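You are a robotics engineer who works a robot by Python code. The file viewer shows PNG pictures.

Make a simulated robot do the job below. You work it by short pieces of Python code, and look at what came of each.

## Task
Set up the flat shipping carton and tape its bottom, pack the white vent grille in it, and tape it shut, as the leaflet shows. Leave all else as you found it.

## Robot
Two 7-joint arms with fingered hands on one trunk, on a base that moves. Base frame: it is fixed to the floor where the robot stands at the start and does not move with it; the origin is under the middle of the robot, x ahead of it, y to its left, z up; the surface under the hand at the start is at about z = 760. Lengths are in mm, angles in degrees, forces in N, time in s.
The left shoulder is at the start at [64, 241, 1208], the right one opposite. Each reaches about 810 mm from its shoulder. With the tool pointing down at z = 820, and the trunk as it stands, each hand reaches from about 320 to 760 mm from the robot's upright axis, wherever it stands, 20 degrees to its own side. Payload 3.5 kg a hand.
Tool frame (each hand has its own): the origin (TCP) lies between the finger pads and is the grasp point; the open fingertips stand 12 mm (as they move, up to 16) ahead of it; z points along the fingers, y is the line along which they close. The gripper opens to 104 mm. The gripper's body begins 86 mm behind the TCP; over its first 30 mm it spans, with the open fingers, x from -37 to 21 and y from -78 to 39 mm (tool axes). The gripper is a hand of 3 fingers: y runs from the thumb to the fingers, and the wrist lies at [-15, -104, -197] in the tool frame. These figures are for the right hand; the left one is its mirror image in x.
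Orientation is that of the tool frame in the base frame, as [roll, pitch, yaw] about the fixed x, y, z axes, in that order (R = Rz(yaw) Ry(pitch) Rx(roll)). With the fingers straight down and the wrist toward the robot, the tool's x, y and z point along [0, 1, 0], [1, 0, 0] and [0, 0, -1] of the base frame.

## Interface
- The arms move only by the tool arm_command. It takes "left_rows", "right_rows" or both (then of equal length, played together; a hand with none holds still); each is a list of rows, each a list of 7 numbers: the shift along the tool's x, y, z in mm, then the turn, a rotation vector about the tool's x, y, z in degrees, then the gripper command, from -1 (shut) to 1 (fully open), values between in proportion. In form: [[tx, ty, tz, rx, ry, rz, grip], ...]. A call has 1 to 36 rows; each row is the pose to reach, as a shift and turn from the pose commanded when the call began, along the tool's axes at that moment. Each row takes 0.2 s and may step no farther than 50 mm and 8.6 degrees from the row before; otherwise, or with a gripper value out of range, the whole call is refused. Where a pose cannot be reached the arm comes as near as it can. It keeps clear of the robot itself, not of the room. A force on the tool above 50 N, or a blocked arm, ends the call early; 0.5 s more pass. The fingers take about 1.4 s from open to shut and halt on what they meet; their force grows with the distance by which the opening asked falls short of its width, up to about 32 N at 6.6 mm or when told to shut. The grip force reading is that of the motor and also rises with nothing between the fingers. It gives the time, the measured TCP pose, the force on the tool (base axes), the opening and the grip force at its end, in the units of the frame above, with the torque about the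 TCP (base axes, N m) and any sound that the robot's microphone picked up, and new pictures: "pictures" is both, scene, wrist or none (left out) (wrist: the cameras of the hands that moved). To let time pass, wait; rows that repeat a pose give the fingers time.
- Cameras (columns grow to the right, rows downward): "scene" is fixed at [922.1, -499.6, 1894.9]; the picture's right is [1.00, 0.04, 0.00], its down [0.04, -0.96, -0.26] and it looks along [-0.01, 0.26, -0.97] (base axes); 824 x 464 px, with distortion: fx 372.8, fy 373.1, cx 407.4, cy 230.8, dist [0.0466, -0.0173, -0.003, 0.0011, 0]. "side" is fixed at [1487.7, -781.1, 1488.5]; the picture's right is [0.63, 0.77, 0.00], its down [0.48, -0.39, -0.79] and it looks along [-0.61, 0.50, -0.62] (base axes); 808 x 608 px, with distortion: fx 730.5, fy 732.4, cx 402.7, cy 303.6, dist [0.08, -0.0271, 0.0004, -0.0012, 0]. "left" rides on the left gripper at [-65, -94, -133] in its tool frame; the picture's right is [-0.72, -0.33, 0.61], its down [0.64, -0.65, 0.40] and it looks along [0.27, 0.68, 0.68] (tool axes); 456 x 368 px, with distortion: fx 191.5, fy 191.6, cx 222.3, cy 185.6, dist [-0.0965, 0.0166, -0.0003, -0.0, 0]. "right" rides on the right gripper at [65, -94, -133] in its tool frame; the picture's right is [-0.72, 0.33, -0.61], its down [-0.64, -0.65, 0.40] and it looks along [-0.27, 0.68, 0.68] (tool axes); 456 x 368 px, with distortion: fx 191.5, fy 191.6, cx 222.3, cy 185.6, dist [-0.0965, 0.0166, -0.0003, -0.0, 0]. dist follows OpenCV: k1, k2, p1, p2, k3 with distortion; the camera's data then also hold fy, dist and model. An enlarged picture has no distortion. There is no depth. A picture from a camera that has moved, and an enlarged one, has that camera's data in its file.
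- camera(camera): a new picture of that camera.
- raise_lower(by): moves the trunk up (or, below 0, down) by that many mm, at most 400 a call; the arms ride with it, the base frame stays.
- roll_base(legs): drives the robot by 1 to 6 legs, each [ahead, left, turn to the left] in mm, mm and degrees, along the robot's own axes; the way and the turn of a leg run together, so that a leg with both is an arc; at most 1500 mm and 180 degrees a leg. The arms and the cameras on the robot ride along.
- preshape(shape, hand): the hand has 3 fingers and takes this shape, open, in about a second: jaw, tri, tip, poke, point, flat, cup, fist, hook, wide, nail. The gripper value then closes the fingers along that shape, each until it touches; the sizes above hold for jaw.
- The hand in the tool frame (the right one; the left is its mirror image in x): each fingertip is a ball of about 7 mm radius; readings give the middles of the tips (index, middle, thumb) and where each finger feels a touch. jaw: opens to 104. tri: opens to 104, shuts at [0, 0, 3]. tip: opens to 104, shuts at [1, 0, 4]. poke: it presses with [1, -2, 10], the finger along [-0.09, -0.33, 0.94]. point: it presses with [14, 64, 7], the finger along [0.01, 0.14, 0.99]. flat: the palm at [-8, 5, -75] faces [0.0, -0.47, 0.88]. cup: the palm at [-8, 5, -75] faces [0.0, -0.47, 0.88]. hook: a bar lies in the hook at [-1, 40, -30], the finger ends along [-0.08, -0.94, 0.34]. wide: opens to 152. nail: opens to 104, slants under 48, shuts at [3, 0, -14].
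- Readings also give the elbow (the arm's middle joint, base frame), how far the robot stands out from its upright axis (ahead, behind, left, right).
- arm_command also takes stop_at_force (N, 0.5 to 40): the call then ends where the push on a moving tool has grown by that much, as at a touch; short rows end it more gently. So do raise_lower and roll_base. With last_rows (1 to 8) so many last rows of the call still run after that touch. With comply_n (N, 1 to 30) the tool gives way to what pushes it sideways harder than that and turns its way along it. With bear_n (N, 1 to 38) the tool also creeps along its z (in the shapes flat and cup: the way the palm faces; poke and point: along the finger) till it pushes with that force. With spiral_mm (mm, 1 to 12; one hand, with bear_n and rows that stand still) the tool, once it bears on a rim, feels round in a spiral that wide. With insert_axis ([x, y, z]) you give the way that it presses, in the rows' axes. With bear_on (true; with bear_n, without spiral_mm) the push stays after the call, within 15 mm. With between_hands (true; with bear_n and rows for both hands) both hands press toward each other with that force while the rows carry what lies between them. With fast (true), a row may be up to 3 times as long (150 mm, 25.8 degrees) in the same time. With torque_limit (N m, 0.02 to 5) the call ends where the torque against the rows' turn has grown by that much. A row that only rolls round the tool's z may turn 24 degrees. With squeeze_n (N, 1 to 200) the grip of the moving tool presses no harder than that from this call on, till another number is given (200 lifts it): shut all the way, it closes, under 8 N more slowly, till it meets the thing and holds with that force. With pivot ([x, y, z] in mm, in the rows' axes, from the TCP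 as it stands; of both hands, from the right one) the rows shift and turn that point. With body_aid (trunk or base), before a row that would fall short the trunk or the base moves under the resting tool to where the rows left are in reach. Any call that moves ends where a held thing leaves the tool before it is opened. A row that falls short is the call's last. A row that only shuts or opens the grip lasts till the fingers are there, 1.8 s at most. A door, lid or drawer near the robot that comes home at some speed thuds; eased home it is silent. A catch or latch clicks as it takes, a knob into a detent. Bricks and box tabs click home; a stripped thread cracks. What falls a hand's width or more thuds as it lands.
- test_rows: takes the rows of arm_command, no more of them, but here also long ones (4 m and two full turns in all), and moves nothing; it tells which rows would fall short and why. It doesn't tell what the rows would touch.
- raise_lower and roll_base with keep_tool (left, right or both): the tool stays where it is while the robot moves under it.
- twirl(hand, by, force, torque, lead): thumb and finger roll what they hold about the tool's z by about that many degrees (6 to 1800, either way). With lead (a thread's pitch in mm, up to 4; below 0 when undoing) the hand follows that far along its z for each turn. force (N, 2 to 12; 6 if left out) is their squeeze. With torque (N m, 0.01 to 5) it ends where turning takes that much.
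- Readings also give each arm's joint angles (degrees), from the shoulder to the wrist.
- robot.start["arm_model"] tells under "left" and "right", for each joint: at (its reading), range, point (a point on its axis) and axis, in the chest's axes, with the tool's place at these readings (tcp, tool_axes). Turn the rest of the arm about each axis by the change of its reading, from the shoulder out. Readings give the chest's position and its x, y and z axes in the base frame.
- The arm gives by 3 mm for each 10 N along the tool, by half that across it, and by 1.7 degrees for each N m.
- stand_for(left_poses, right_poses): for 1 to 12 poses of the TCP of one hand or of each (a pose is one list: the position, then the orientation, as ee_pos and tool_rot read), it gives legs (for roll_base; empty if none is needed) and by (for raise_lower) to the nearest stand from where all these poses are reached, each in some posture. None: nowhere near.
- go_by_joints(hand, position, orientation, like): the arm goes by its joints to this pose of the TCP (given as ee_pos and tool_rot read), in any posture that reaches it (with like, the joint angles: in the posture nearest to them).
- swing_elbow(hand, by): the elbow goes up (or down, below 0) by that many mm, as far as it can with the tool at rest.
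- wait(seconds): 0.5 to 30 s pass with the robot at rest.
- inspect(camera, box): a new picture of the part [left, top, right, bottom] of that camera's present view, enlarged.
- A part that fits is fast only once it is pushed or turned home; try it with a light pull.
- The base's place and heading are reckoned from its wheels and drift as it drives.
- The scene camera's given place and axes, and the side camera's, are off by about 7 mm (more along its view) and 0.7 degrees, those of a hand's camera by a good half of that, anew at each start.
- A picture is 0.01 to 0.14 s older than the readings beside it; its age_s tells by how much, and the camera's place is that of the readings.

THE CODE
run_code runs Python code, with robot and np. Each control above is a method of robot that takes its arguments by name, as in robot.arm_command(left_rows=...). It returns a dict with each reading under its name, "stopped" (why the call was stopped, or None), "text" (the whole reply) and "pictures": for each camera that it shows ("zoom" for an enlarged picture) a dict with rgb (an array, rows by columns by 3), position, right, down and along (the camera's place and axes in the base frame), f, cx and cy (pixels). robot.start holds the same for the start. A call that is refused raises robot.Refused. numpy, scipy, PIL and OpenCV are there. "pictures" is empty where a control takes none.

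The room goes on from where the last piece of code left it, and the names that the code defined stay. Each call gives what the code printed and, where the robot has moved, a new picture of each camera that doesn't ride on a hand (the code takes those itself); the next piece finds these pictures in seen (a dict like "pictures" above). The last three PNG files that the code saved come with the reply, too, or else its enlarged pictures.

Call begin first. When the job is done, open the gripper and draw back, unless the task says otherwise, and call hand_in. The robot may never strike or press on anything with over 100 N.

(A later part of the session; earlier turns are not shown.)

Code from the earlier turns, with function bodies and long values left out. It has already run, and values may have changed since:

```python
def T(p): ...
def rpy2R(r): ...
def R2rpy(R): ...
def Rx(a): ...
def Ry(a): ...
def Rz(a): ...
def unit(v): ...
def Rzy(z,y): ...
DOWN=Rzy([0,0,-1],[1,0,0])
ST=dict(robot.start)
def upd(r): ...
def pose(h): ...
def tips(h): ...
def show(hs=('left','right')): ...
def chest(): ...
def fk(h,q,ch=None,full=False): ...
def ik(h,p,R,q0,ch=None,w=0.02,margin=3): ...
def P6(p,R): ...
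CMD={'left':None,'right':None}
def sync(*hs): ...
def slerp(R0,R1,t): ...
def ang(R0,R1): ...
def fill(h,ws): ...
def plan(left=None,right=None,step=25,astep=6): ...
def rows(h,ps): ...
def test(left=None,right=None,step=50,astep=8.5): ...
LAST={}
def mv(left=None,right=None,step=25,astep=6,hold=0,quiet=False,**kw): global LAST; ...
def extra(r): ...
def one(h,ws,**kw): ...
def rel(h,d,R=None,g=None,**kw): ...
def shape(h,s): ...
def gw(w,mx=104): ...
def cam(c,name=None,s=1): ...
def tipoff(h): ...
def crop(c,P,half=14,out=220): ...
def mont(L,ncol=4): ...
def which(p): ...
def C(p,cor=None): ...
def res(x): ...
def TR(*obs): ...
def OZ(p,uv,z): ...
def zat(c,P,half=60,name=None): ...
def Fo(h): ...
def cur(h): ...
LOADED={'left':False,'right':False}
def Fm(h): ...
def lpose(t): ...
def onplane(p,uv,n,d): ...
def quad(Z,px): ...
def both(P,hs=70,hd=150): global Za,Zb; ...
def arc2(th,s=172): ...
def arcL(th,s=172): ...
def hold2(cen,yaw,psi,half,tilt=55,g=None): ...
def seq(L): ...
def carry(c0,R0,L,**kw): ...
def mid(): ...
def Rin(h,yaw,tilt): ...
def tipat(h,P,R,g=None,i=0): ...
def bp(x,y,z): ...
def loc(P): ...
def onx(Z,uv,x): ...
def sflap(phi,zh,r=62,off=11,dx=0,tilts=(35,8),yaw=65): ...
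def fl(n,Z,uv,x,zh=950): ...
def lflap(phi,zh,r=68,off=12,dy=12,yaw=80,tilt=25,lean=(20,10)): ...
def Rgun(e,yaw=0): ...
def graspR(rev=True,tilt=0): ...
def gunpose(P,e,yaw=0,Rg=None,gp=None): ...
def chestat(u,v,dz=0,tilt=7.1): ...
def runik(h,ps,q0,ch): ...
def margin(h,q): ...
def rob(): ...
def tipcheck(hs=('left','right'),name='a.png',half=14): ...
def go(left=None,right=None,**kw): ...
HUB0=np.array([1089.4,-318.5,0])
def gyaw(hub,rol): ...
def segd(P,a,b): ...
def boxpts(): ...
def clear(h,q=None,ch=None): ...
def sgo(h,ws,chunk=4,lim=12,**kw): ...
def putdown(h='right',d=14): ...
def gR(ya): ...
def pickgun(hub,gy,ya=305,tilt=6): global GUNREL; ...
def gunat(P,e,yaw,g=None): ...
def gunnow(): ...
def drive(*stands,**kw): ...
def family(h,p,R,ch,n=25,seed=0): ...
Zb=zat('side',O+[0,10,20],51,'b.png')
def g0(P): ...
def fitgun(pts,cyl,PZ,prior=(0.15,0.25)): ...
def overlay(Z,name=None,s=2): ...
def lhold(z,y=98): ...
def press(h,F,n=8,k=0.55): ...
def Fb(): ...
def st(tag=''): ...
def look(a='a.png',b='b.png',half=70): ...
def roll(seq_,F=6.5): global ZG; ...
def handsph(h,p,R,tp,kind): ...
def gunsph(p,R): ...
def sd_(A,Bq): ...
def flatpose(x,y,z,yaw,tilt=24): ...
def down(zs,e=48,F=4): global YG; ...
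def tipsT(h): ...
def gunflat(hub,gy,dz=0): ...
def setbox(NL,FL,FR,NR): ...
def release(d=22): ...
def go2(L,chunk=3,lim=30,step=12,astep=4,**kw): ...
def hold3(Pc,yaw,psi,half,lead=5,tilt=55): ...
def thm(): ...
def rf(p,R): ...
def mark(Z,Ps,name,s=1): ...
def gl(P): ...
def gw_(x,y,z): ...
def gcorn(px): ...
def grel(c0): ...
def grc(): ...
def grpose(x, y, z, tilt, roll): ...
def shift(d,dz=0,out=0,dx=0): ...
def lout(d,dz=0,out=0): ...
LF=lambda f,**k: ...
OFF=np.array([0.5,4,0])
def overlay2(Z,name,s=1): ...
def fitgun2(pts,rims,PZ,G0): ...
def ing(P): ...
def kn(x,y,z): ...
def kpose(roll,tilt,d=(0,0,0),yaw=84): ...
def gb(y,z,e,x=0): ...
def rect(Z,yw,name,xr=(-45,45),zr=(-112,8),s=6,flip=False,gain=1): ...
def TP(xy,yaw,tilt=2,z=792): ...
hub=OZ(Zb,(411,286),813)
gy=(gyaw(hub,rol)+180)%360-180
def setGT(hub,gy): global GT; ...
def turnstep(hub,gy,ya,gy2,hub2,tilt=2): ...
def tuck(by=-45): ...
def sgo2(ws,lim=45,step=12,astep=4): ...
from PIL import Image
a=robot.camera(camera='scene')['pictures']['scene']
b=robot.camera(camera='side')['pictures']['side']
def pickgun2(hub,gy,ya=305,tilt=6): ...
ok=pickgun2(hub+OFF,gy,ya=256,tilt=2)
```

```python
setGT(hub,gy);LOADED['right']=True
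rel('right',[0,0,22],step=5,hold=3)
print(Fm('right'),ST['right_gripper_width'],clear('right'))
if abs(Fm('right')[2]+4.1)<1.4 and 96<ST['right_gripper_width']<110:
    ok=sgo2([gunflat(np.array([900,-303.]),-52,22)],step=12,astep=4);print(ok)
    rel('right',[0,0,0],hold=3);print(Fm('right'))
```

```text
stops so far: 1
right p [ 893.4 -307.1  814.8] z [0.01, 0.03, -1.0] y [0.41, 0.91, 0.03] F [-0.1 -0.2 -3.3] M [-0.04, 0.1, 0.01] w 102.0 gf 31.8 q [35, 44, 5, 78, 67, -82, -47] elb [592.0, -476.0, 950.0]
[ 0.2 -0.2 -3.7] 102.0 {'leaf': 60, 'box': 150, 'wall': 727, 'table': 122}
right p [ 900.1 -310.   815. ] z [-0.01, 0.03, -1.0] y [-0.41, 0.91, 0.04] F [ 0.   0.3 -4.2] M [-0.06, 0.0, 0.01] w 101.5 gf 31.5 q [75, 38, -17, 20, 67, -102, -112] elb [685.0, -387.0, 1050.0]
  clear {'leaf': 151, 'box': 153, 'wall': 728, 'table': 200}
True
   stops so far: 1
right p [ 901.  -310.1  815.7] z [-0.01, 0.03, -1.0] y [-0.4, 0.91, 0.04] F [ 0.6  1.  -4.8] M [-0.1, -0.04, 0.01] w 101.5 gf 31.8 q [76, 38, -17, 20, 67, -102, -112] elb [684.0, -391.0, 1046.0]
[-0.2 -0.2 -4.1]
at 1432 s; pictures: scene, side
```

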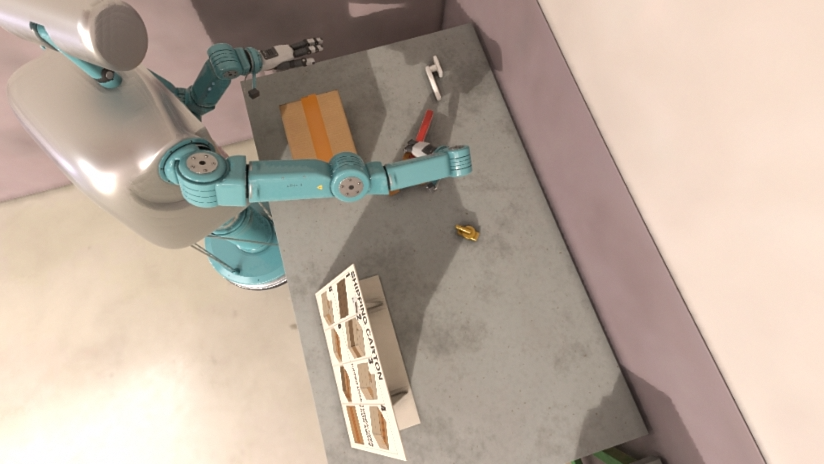

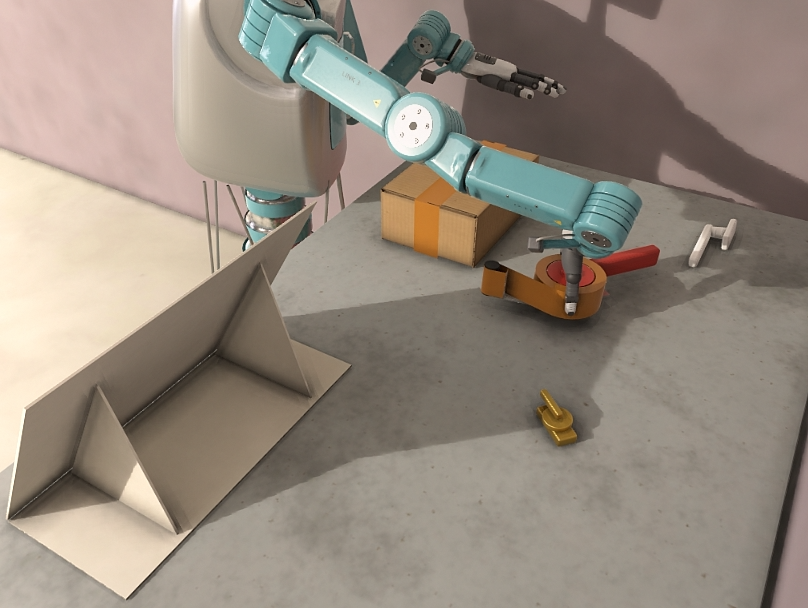

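```python
putdown('right',26)
p,R=pose('right')
ok=sgo2([(p-85*R[:,2],R)],step=12)
both(np.r_[900,-310,800],45,85)
```

```text
off by 12.8 0.2 right
right p [ 899.9 -311.5  802.2] z [-0.02, 0.03, -1.0] y [-0.41, 0.91, 0.04] F [ 0.2  0.2 -4.3] M [-0.12, -0.0, 0.02] w 101.0 gf 32.2 q [80, 36, -17, 9, 63, -100, -118] elb [689.0, -377.0, 1065.0]
151.6 stops so far: 1
right p [ 899.9 -312.8  887.6] z [-0.01, 0.04, -1.0] y [-0.41, 0.91, 0.04] F [0.3 0.4 0.6] M [0.01, 0.02, 0.02] w 151.6 gf 0.0 q [74, 41, -13, 36, 69, -112, -99] elb [678.0, -408.0, 1048.0]
  clear {'leaf': 132, 'box': 164, 'wall': 727, 'table': 228}
at 1443 s; pictures: scene, side, a.png, b.png
```

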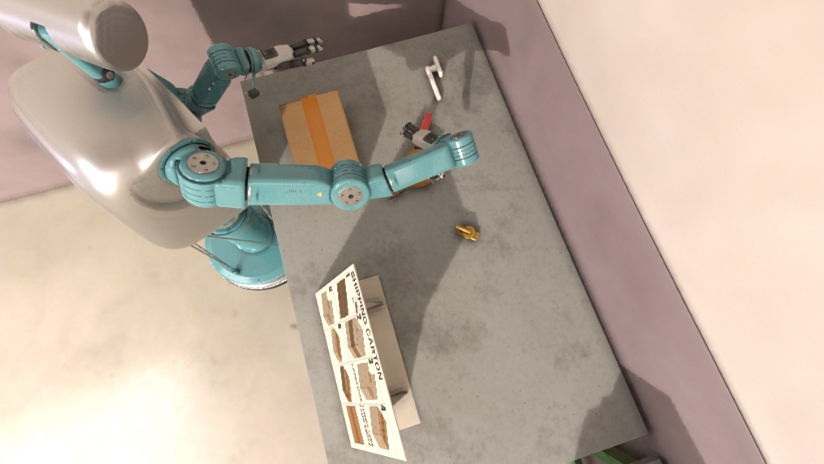

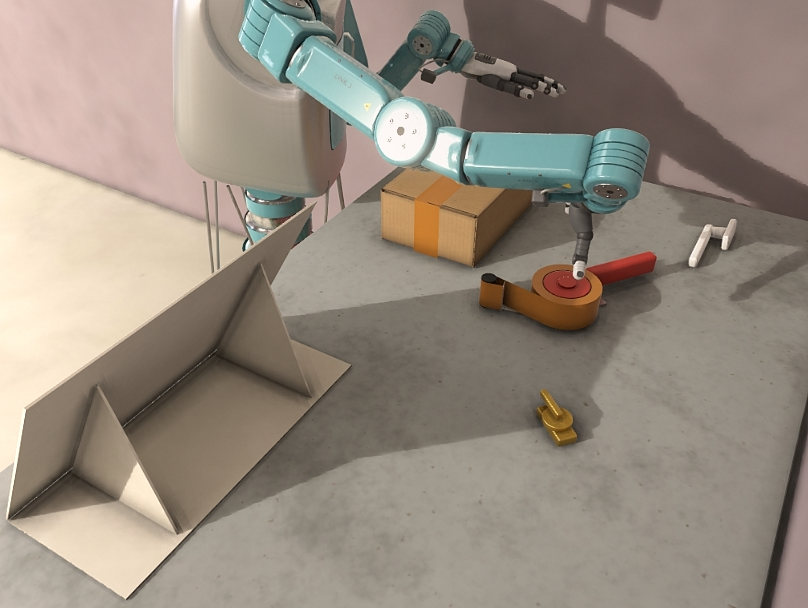

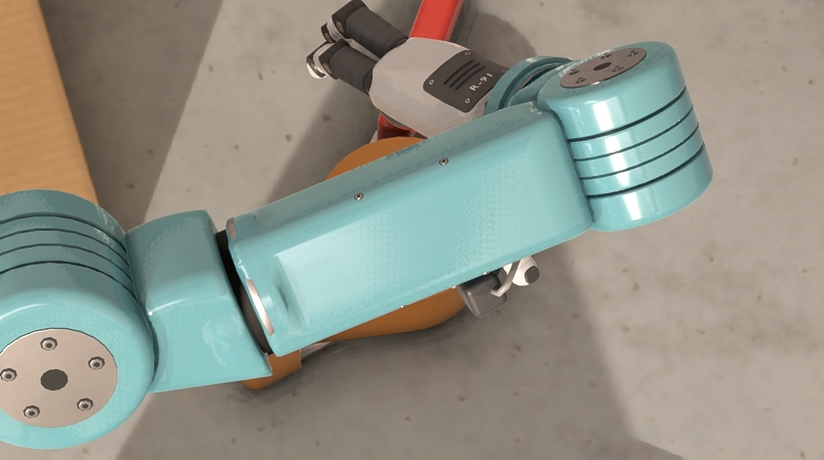

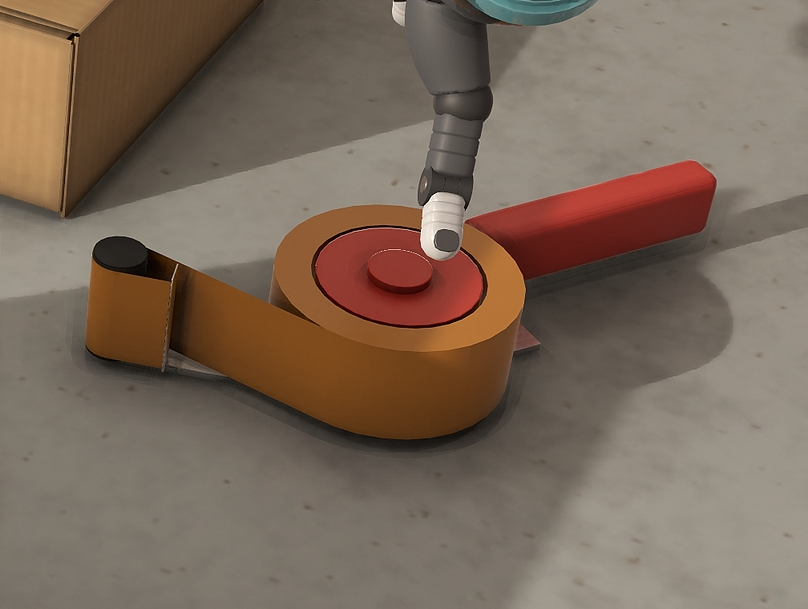

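```python
hub=OZ(Zb,(399.5,277),813);rol=OZ(Zb,(120,253),816.4);gy=(gyaw(hub,rol)+180)%360-180;print(hub,rol,gy,np.linalg.norm(hub-rol))
for ya in (150,140):
    y0=ya-90+gy
    print(ya,y0,test(right=[TP(hub[:2],60,2,875),TP(hub[:2],y0,2,870),TP(hub[:2],y0,2,792),TP(hub[:2],y0,2,815),TP(hub[:2]+[20,0],y0-gy,2,815),TP(hub[:2]+[20,0],y0-gy,2,786)]).split('\n')[0])
```

```text
[ 895.  -308.8  813. ] [ 784.9 -361.   816.4] -52.532147018297266 121.82457221373923
150 7.467852981702734 every row is in reach
140 -2.532147018297266 every row is in reach
at 1443 s; pictures: scene, side
```

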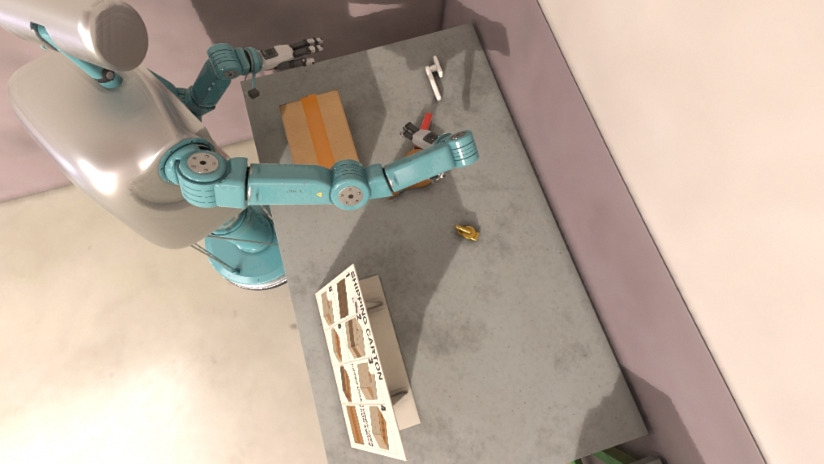

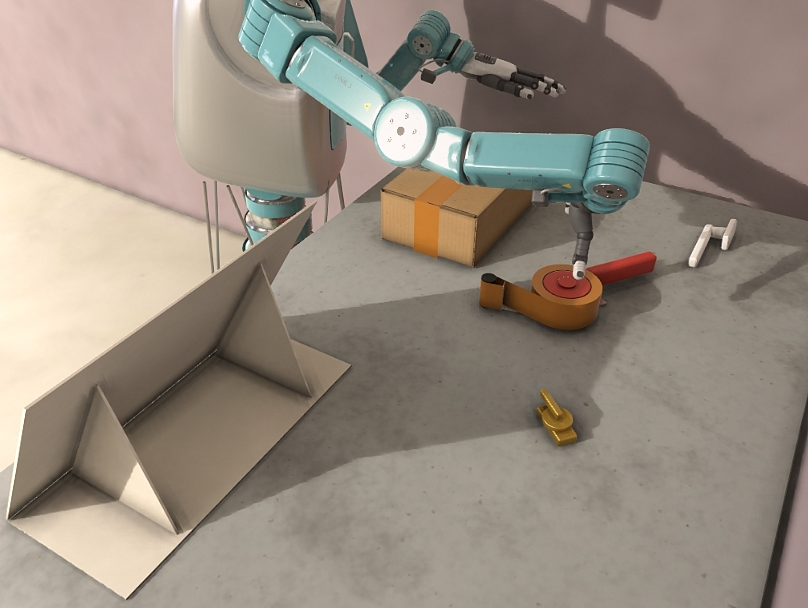

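```python
ok=sgo2([TP((hub+OFF)[:2],80,2,880)],lim=55,step=12,astep=4)
if ok: ok=sgo2([TP((hub+OFF)[:2],45,2,872)],lim=55,step=12,astep=3)
print(ok,clear('right'))
```

```text
right p [ 896.1 -305.2  882.1] z [0.01, 0.04, -1.0] y [0.17, 0.99, 0.04] F [0.1 0.2 0.1] M [0.0, -0.05, -0.01] w 151.6 gf 0.0 q [49, 45, 4, 71, 71, -97, -58] elb [631.0, -457.0, 979.0]
  clear {'leaf': 79, 'box': 149, 'wall': 727, 'table': 155}
right p [ 896.3 -304.6  873. ] z [0.02, 0.03, -1.0] y [0.7, 0.71, 0.03] F [ 0.4 -0.1  0.1] M [0.0, -0.02, -0.03] w 151.6 gf 0.1 q [34, 41, 12, 93, 52, -87, -20] elb [593.0, -466.0, 936.0]
  clear {'leaf': 70, 'box': 137, 'wall': 727, 'table': 113}
True {'leaf': 70, 'box': 137, 'wall': 727, 'table': 113}
at 1455 s; pictures: scene, side
```

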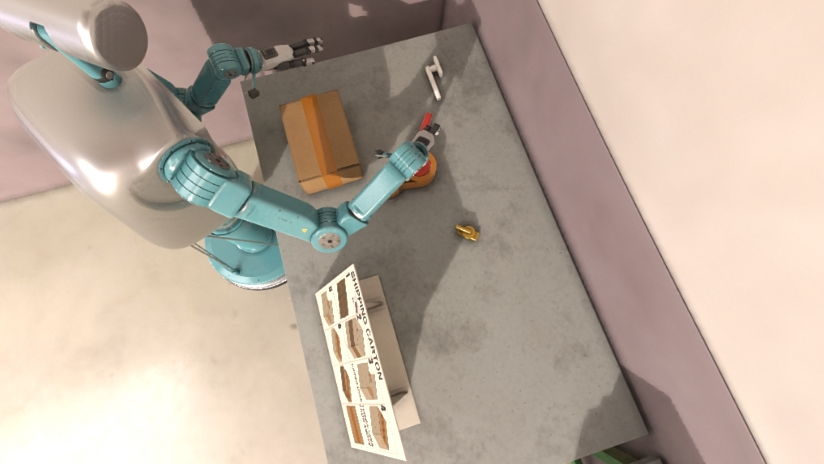

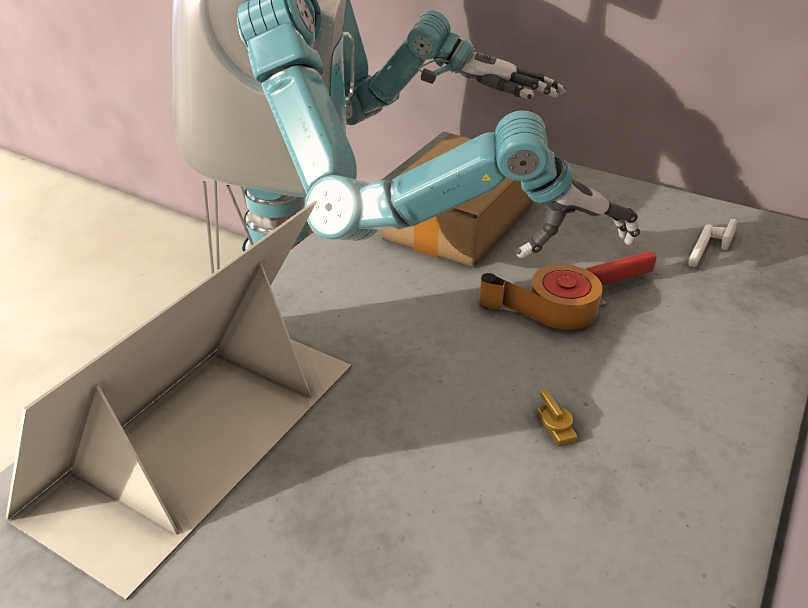

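```python
ok=sgo2([TP((hub+OFF)[:2],150-90+gy,2,868)],lim=55,step=12,astep=3)
if ok: ok=pickgun2(hub+OFF,gy,ya=150,tilt=2)
print(ok,clear('right'))
```

```text
right p [ 895.8 -305.3  869.2] z [0.04, 0.01, -1.0] y [0.99, 0.13, 0.04] F [-0.3  0.2 -0.6] M [-0.02, -0.03, -0.03] w 151.6 gf 0.0 q [32, 34, 9, 105, 22, -91, 18] elb [576.0, -439.0, 911.0]
  clear {'leaf': 95, 'box': 105, 'wall': 727, 'table': 86}
right p [ 889.1 -305.4  867.6] z [0.04, 0.01, -1.0] y [0.99, 0.13, 0.04] F [-0.4 -1.   0.3] M [-0.02, 0.02, -0.02] w 151.6 gf 0.1 q [31, 34, 10, 106, 22, -92, 18] elb [574.0, -442.0, 908.0]
  clear {'leaf': 93, 'box': 107, 'wall': 727, 'table': 84}
right p [ 891.2 -303.7  816.9] z [0.04, 0.01, -1.0] y [0.99, 0.14, 0.04] F [-0.4 -0.4 -0.3] M [0.02, 0.03, 0.0] w 151.6 gf 0.0 q [26, 32, 9, 103, 19, -83, 18] elb [554.0, -444.0, 891.0]
  clear {'leaf': 93, 'box': 97, 'wall': 727, 'table': 69}
   stops so far: 1
right p [ 893.1 -306.5  794.2] z [0.03, 0.0, -1.0] y [0.99, 0.13, 0.03] F [0.1 0.6 0.1] M [-0.03, -0.01, 0.01] w 151.6 gf 0.1 q [25, 31, 8, 100, 18, -80, 18] elb [551.0, -438.0, 884.0]
{'leaf': 95, 'box': 85, 'wall': 726, 'table': 64}
   stops so far: 1
right p [ 892.6 -306.4  795.2] z [0.03, 0.0, -1.0] y [0.99, 0.13, 0.03] F [ 0.  -0.5  1.7] M [0.01, -0.03, 0.02] w 101.1 gf 31.8 q [25, 31, 8, 100, 18, -80, 18] elb [551.0, -438.0, 884.0]
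[[5.3, 64.7, -1.5], [-12.0, 61.3, 3.1], [1.1, -53.8, 2.0]]
True {'leaf': 95, 'box': 85, 'wall': 726, 'table': 64}
at 1472 s; pictures: scene, side
```

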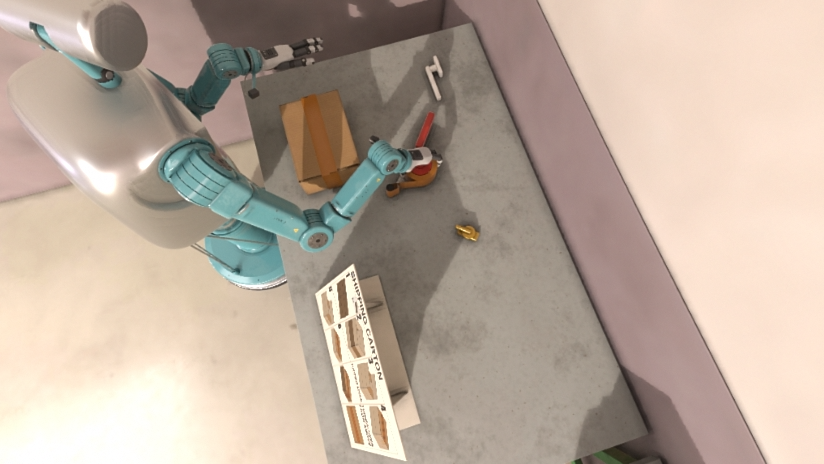

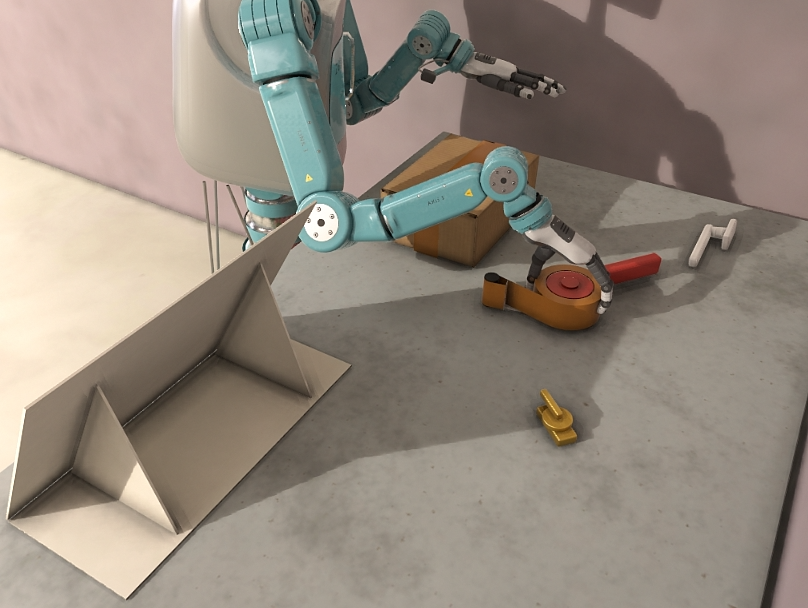

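```python
setGT(hub,gy);LOADED['right']=True
rel('right',[0,0,22],step=5,hold=3)
print(Fm('right'),ST['right_gripper_width'],clear('right'))
for u in (930,960,990,1020,1050):
    h2=np.array([u,-312.])
    print(u,test(right=[gunflat(h2,0,22),gunflat(h2,0,-8)]).split('\n')[0])
```

```text
stops so far: 1
right p [ 895.2 -307.5  814.4] z [0.03, -0.0, -1.0] y [0.99, 0.13, 0.03] F [-0.9 -0.1 -4.2] M [-0.07, 0.04, 0.0] w 100.9 gf 32.4 q [26, 32, 9, 102, 19, -83, 18] elb [555.0, -442.0, 889.0]
[-0.2  0.1 -4. ] 100.9 {'leaf': 94, 'box': 96, 'wall': 727, 'table': 70}
930 every row is in reach
960 every row is in reach
990 every row is in reach
1020 right hand would fall short: row 7, 8 (row 7: the arm is stretched; short by 10.0 mm and 4.0 degrees; the last pose is in reach with the trunk moved by -150.0 mm; with body_aid the robot looks for a place from which the rows are in reach)
1050 right hand would fall short: row 6, 7, 8 (row 6: the arm is stretched; short by 7.0 mm and 2.0 degrees; the last pose is in reach with the trunk moved by -150.0 mm; with body_aid the robot looks for a place from which the rows are in reach)
at 1474 s; pictures: scene, side
```

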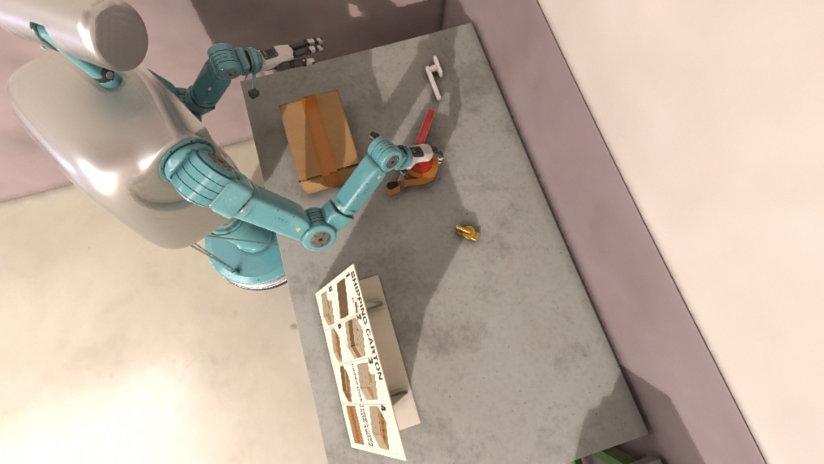

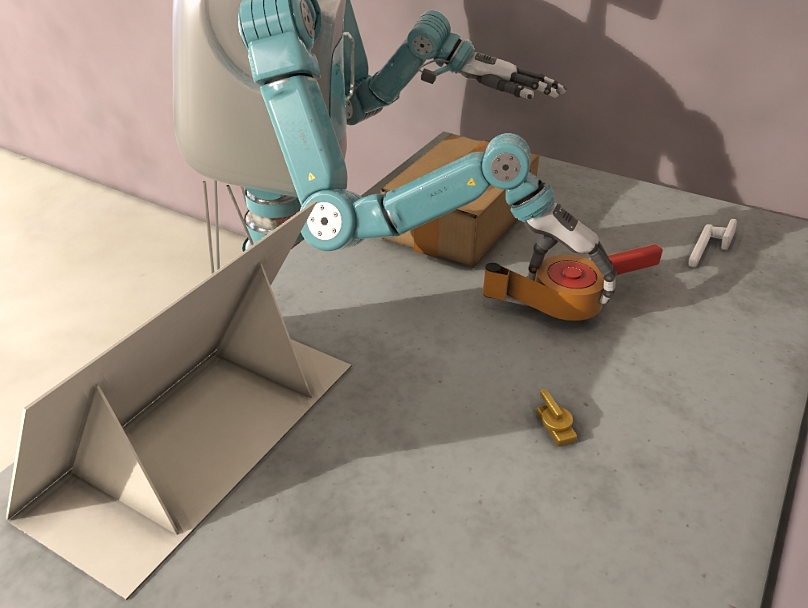

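```python
def putdown2(d=28):
    rel('right',[0,0,-d],step=1.5,hold=1,stop_at_force=3.5,quiet=True);show('right')
    if not LAST['stopped']:
        print('no touch');return False
    LOADED['right']=False;sync('right')
    one('right',(None,None,1),hold=6,quiet=True)
    rel('right',[0,0,0],hold=1,quiet=True);print(ST['right_gripper_width'],extra(LAST));return True
ok=sgo2([gunflat(np.array([925,-308.]),-10,22),gunflat(np.array([960,-310.]),0,22)],lim=55,step=12,astep=3)
if ok:
    ok=putdown2(28)
if ok:
    p,R=pose('right');ok=sgo2([(p-80*R[:,2],R)],step=12,lim=55)
print(ok);both(np.r_[960,-310,800],45,85)
```

```text
right p [ 961.3 -314.5  814.4] z [0.02, 0.02, -1.0] y [0.51, 0.86, 0.03] F [ 0.3 -0.2 -3.2] M [-0.03, -0.06, 0.02] w 100.5 gf 32.0 q [52, 41, 0, 55, 61, -77, -53] elb [641.0, -434.0, 976.0]
  clear {'leaf': 101, 'box': 130, 'wall': 728, 'table': 153}
right p [ 959.7 -314.7  795.6] z [0.02, 0.02, -1.0] y [0.51, 0.86, 0.03] F [-0.2  0.4 -2.5] M [0.03, -0.04, -0.03] w 100.6 gf 31.9 q [51, 40, 0, 53, 61, -75, -55] elb [638.0, -432.0, 970.0]
  STOPPED: stopped in row 17 (right hand): the force on the tool changed by as much as was asked; the commanded pose now lies on the row's line, as far along as the tool got
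151.8 stops so far: 1
right p [ 957.9 -314.5  873.5] z [0.02, 0.02, -1.0] y [0.51, 0.86, 0.03] F [-0.1 -0.1 -0.2] M [0.02, -0.04, -0.03] w 151.8 gf 0.1 q [55, 44, 0, 61, 61, -84, -47] elb [646.0, -445.0, 989.0]
  clear {'leaf': 93, 'box': 146, 'wall': 727, 'table': 170}
True
at 1497 s; pictures: scene, side, a.png, b.png
```

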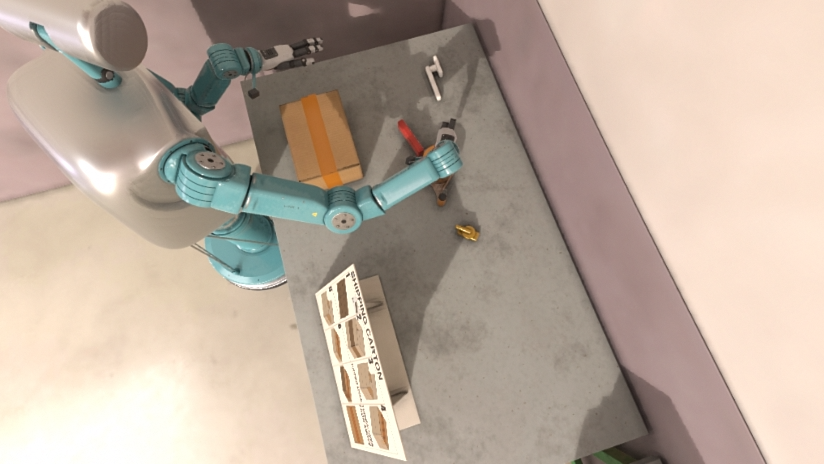

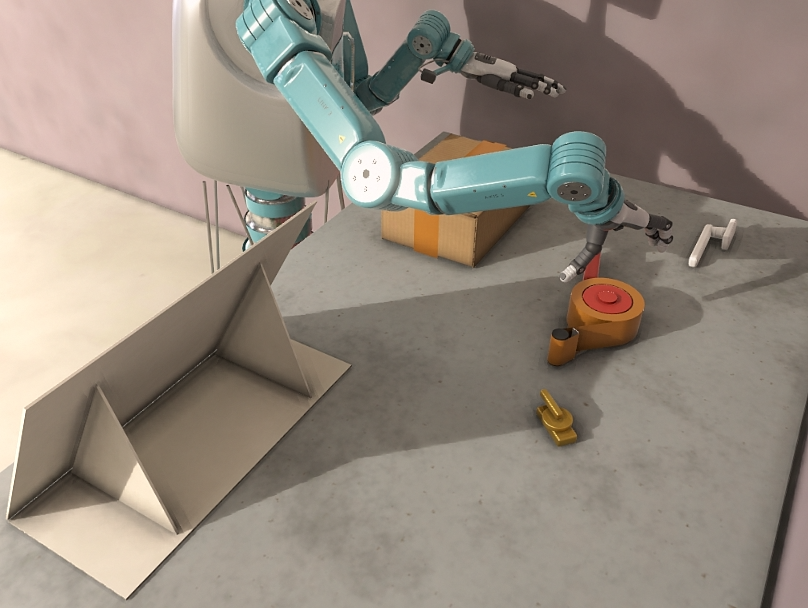

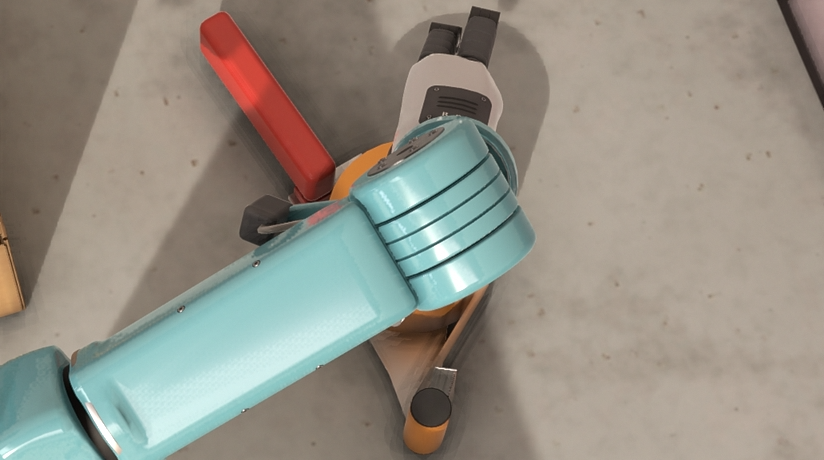

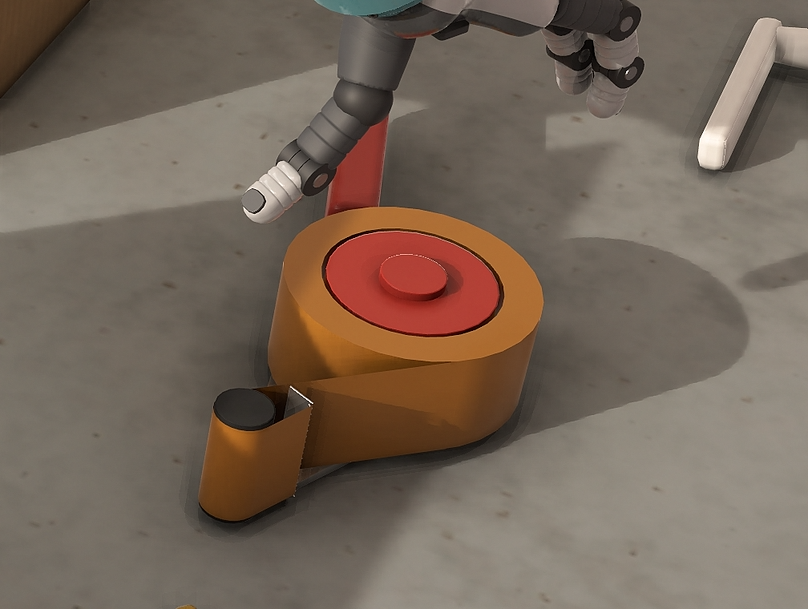

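```python
hub=OZ(Zb,(413,283),813);rol=OZ(Zb,(244,408),816.4);gy=(gyaw(hub,rol)+180)%360-180;print(hub,rol,gy,np.linalg.norm(hub-rol))
for ya,tl in ((95,12),(100,12),(90,10),(110,12),(95,8)):
    y0=ya-90+gy
    print(ya,tl,test(right=[TP(hub[:2],y0,tl,870),TP(hub[:2],y0,tl,792),TP(hub[:2],y0,tl,817),TP((HUB0+OFF)[:2],y0-gy,tl,817),TP((HUB0+OFF)[:2]+[3,0],y0-gy,tl,784)]).split('\n')[0])
```

```text
[ 961.1 -312.1  813. ] [ 931.6 -430.9  816.4] -1.8612835187079497 122.4250756242521
95 12 right hand would fall short: row 14 (row 14: the arm is stretched; short by 4.0 mm and 0.0 degrees; the last pose is in reach with the trunk moved by -100.0 mm; with body_aid the robot looks for a place from which the rows are in reach)
100 12 right hand would fall short: row 14 (row 14: the arm is stretched; short by 11.0 mm and 0.0 degrees; the last pose is in reach with the trunk moved by -100.0 mm; with body_aid the robot looks for a place from which the rows are in reach)
90 10 right hand would fall short: row 15 (row 15: the arm is stretched; short by 10.0 mm and 0.0 degrees; the last pose is in reach with the trunk moved by -100.0 mm; with body_aid the robot looks for a place from which the rows are in reach)
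110 12 right hand would fall short: row 13 (row 13: the arm is stretched; short by 30.0 mm and 0.0 degrees; the last pose is in reach with the trunk moved by -150.0 mm; with body_aid the robot looks for a place from which the rows are in reach)
95 8 right hand would fall short: row 14 (row 14: the arm is stretched; short by 28.0 mm and 0.0 degrees; the last pose is in reach with the trunk moved by -100.0 mm; with body_aid the robot looks for a place from which the rows are in reach)
at 1497 s; pictures: scene, side
```

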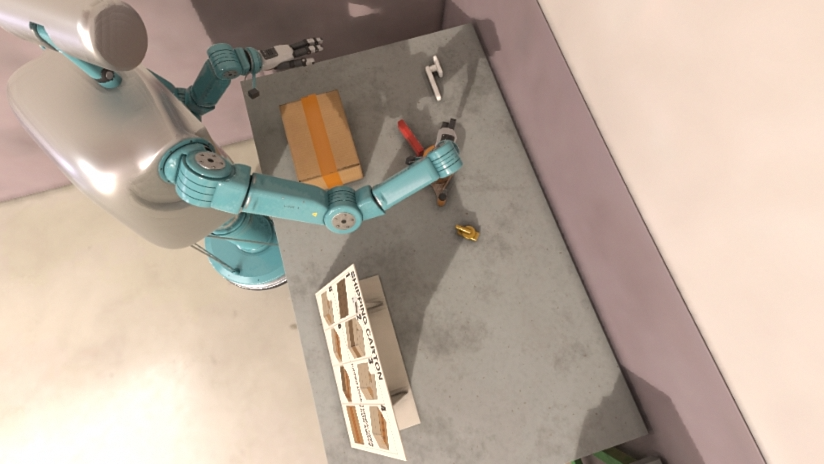

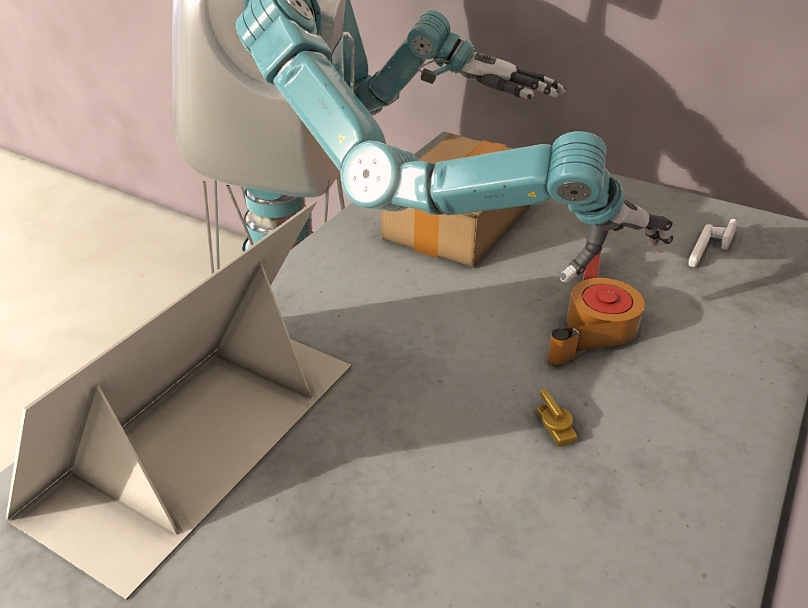

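```python
for ya,tl in ((90,12),(85,12),(90,14),(85,14),(80,12)):
  for du in (0,-8):
    y0=ya-90+gy
    print(ya,tl,du,test(right=[TP(hub[:2],y0,tl,870),TP(hub[:2],y0,tl,792),TP(hub[:2],y0,tl,817),TP((HUB0+OFF)[:2]+[du,0],y0-gy,tl,817),TP((HUB0+OFF)[:2]+[du+3,0],y0-gy,tl,784)]).split('\n')[0][:110])
```

```text
90 12 0 every row is in reach
90 12 -8 every row is in reach
85 12 0 every row is in reach
85 12 -8 every row is in reach
90 14 0 every row is in reach
90 14 -8 every row is in reach
85 14 0 every row is in reach
85 14 -8 every row is in reach
80 12 0 every row is in reach
80 12 -8 every row is in reach
at 1497 s; pictures: scene, side
```

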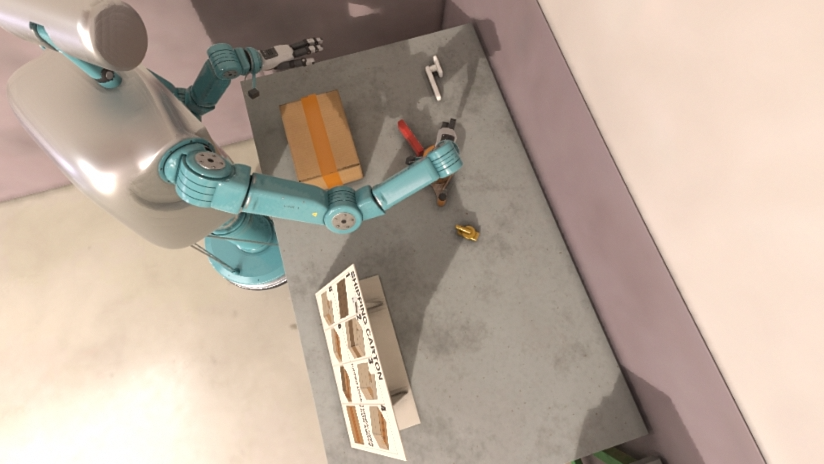

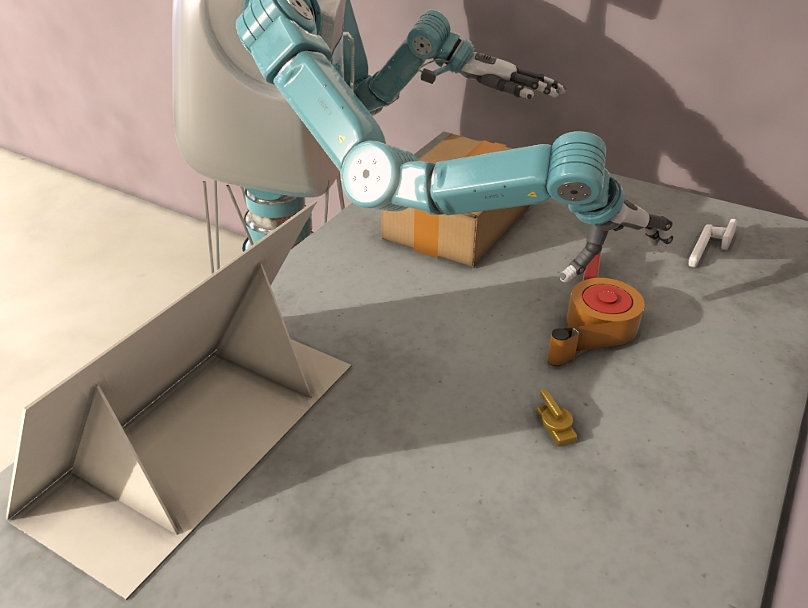

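```python
ya,tl=86,12;R=Rz(ya-90+gy)@Ry(-tl)@DOWN
ok=sgo2([(np.r_[(hub+OFF)[:2],792]-85*R[:,2],R)],lim=55,step=12,astep=3)
if ok: ok=pickgun2(hub+OFF,gy,ya=ya,tilt=tl)
print(ok,clear('right'));both(np.r_[960,-310,800],45,85)
```

```text
right p [ 944.8 -303.6  875.2] z [0.21, -0.02, -0.98] y [0.97, -0.1, 0.21] F [ 1.2 -0.7  0.1] M [-0.01, 0.03, -0.01] w 151.8 gf 0.0 q [36, 31, 4, 100, 5, -83, 30] elb [586.0, -420.0, 907.0]
  clear {'leaf': 117, 'box': 84, 'wall': 697, 'table': 86}
right p [ 943.4 -304.2  866.9] z [0.21, -0.02, -0.98] y [0.97, -0.1, 0.21] F [-0.7 -0.3  0.1] M [0.02, -0.02, -0.02] w 151.8 gf 0.1 q [34, 31, 4, 100, 5, -82, 30] elb [581.0, -417.0, 900.0]
  clear {'leaf': 116, 'box': 84, 'wall': 698, 'table': 82}
right p [ 955.2 -306.6  815.9] z [0.21, -0.02, -0.98] y [0.97, -0.1, 0.21] F [0.9 0.7 0.2] M [0.02, -0.02, 0.0] w 151.8 gf 0.1 q [32, 29, 4, 93, 3, -73, 32] elb [568.0, -418.0, 893.0]
  clear {'leaf': 119, 'box': 70, 'wall': 699, 'table': 72}
   stops so far: 1
right p [ 957.3 -306.8  792. ] z [0.21, -0.02, -0.98] y [0.97, -0.1, 0.21] F [-0.  -0.7  0. ] M [0.02, 0.03, -0.01] w 151.8 gf 0.0 q [31, 28, 3, 89, 2, -68, 32] elb [564.0, -416.0, 892.0]
{'leaf': 121, 'box': 57, 'wall': 700, 'table': 68}
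   stops so far: 1
right p [ 956.8 -306.7  792.4] z [0.21, -0.02, -0.98] y [0.97, -0.1, 0.21] F [-2.4 -0.4  2.2] M [-0.0, -0.04, 0.01] w 100.0 gf 31.9 q [31, 28, 3, 89, 2, -68, 32] elb [564.0, -416.0, 892.0]
[[6.0, 64.5, -0.4], [-10.6, 60.2, 4.7], [0.9, -57.4, 2.1]]
True {'leaf': 121, 'box': 57, 'wall': 700, 'table': 68}
at 1521 s; pictures: scene, side, a.png, b.png
```

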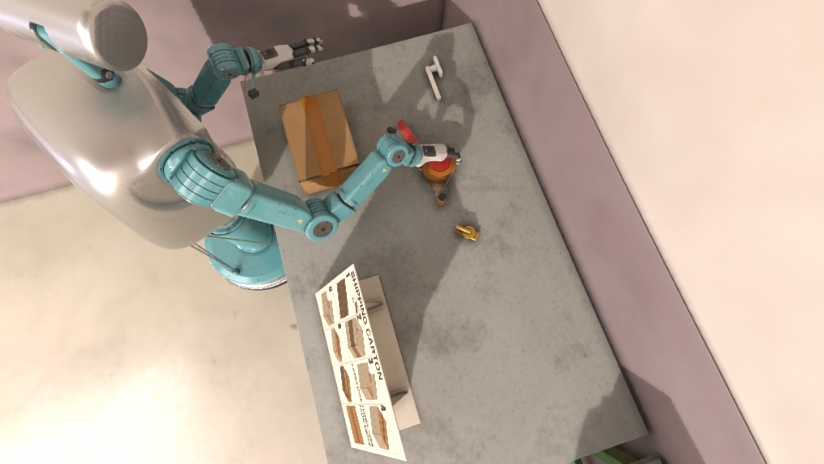

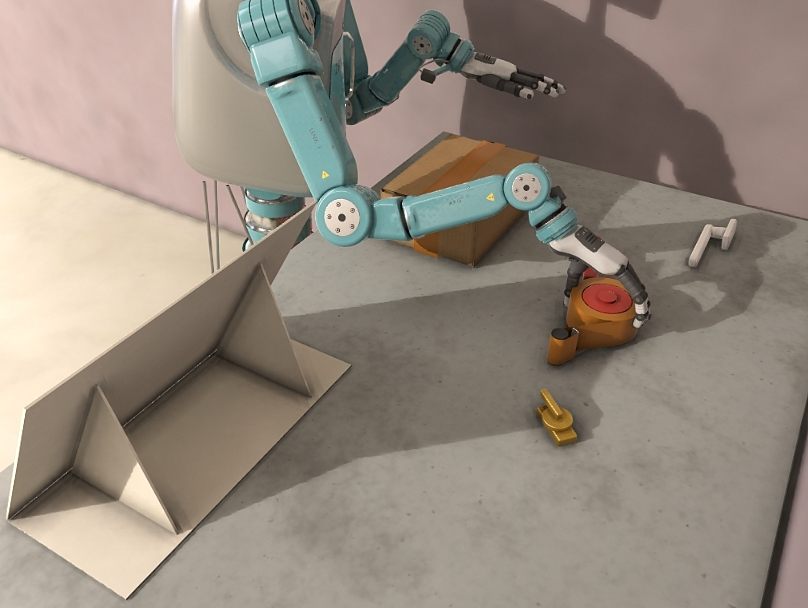

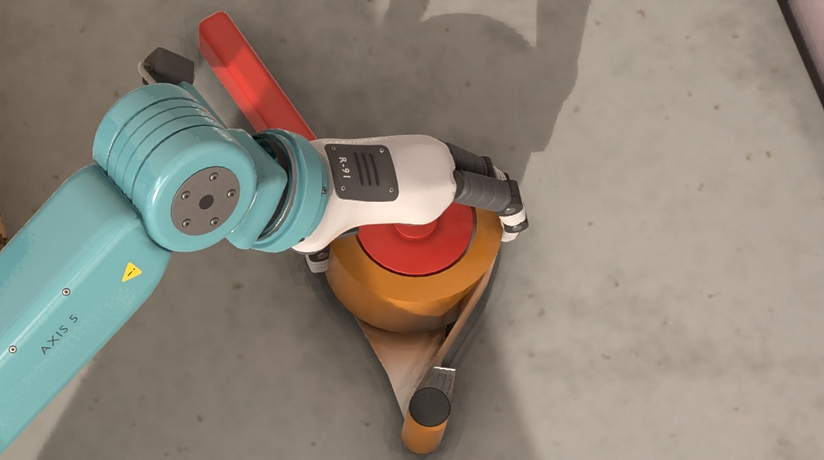

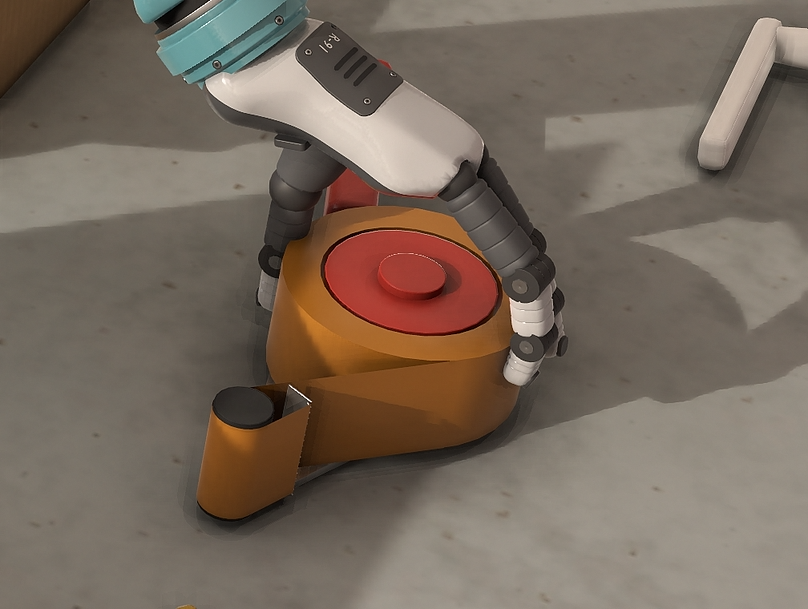

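```python
setGT(hub,gy);LOADED['right']=True
rel('right',[0,0,20],step=5,hold=3)
print(Fm('right'),ST['right_gripper_width'],clear('right'))
ok=abs(Fm('right')[2]+4.1)<1.4 and 95<ST['right_gripper_width']<110
tgt=(HUB0+OFF)[:2]+[-2,0]
print(test(right=[gunflat(tgt,0,20),gunflat(tgt,0,-6)]).split('\n')[0])
if ok: ok=sgo2([gunflat(tgt,0,20)],lim=55,step=12,astep=3)
rel('right',[0,0,0],hold=3);print(Fm('right'))
both(np.r_[1080,-310,800],55,100)
```

```text
stops so far: 1
right p [ 956.6 -308.   812.2] z [0.21, -0.02, -0.98] y [0.97, -0.1, 0.21] F [ 0.3  0.8 -3.9] M [-0.01, -0.05, 0.0] w 100.0 gf 31.5 q [32, 29, 4, 91, 2, -72, 31] elb [572.0, -417.0, 895.0]
[-0.3  0.1 -4. ] 100.0 {'leaf': 120, 'box': 67, 'wall': 700, 'table': 72}
every row is in reach
right p [1082.1 -313.8  812.4] z [0.21, -0.02, -0.98] y [0.98, -0.07, 0.21] F [ 0.2  0.8 -4.2] M [-0.04, -0.01, -0.02] w 100.0 gf 31.8 q [63, 28, -3, 40, 5, -48, 20] elb [660.0, -359.0, 985.0]
  clear {'leaf': 181, 'box': 84, 'wall': 709, 'table': 166}
   stops so far: 1
right p [1082.  -314.4  810.6] z [0.21, -0.02, -0.98] y [0.98, -0.07, 0.21] F [ 0.3 -0.3 -4.5] M [-0.06, -0.02, 0.04] w 100.3 gf 32.0 q [63, 28, -3, 40, 5, -48, 20] elb [661.0, -360.0, 991.0]
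[ 0.2 -0.1 -4.1]
at 1531 s; pictures: scene, side, a.png, b.png
```

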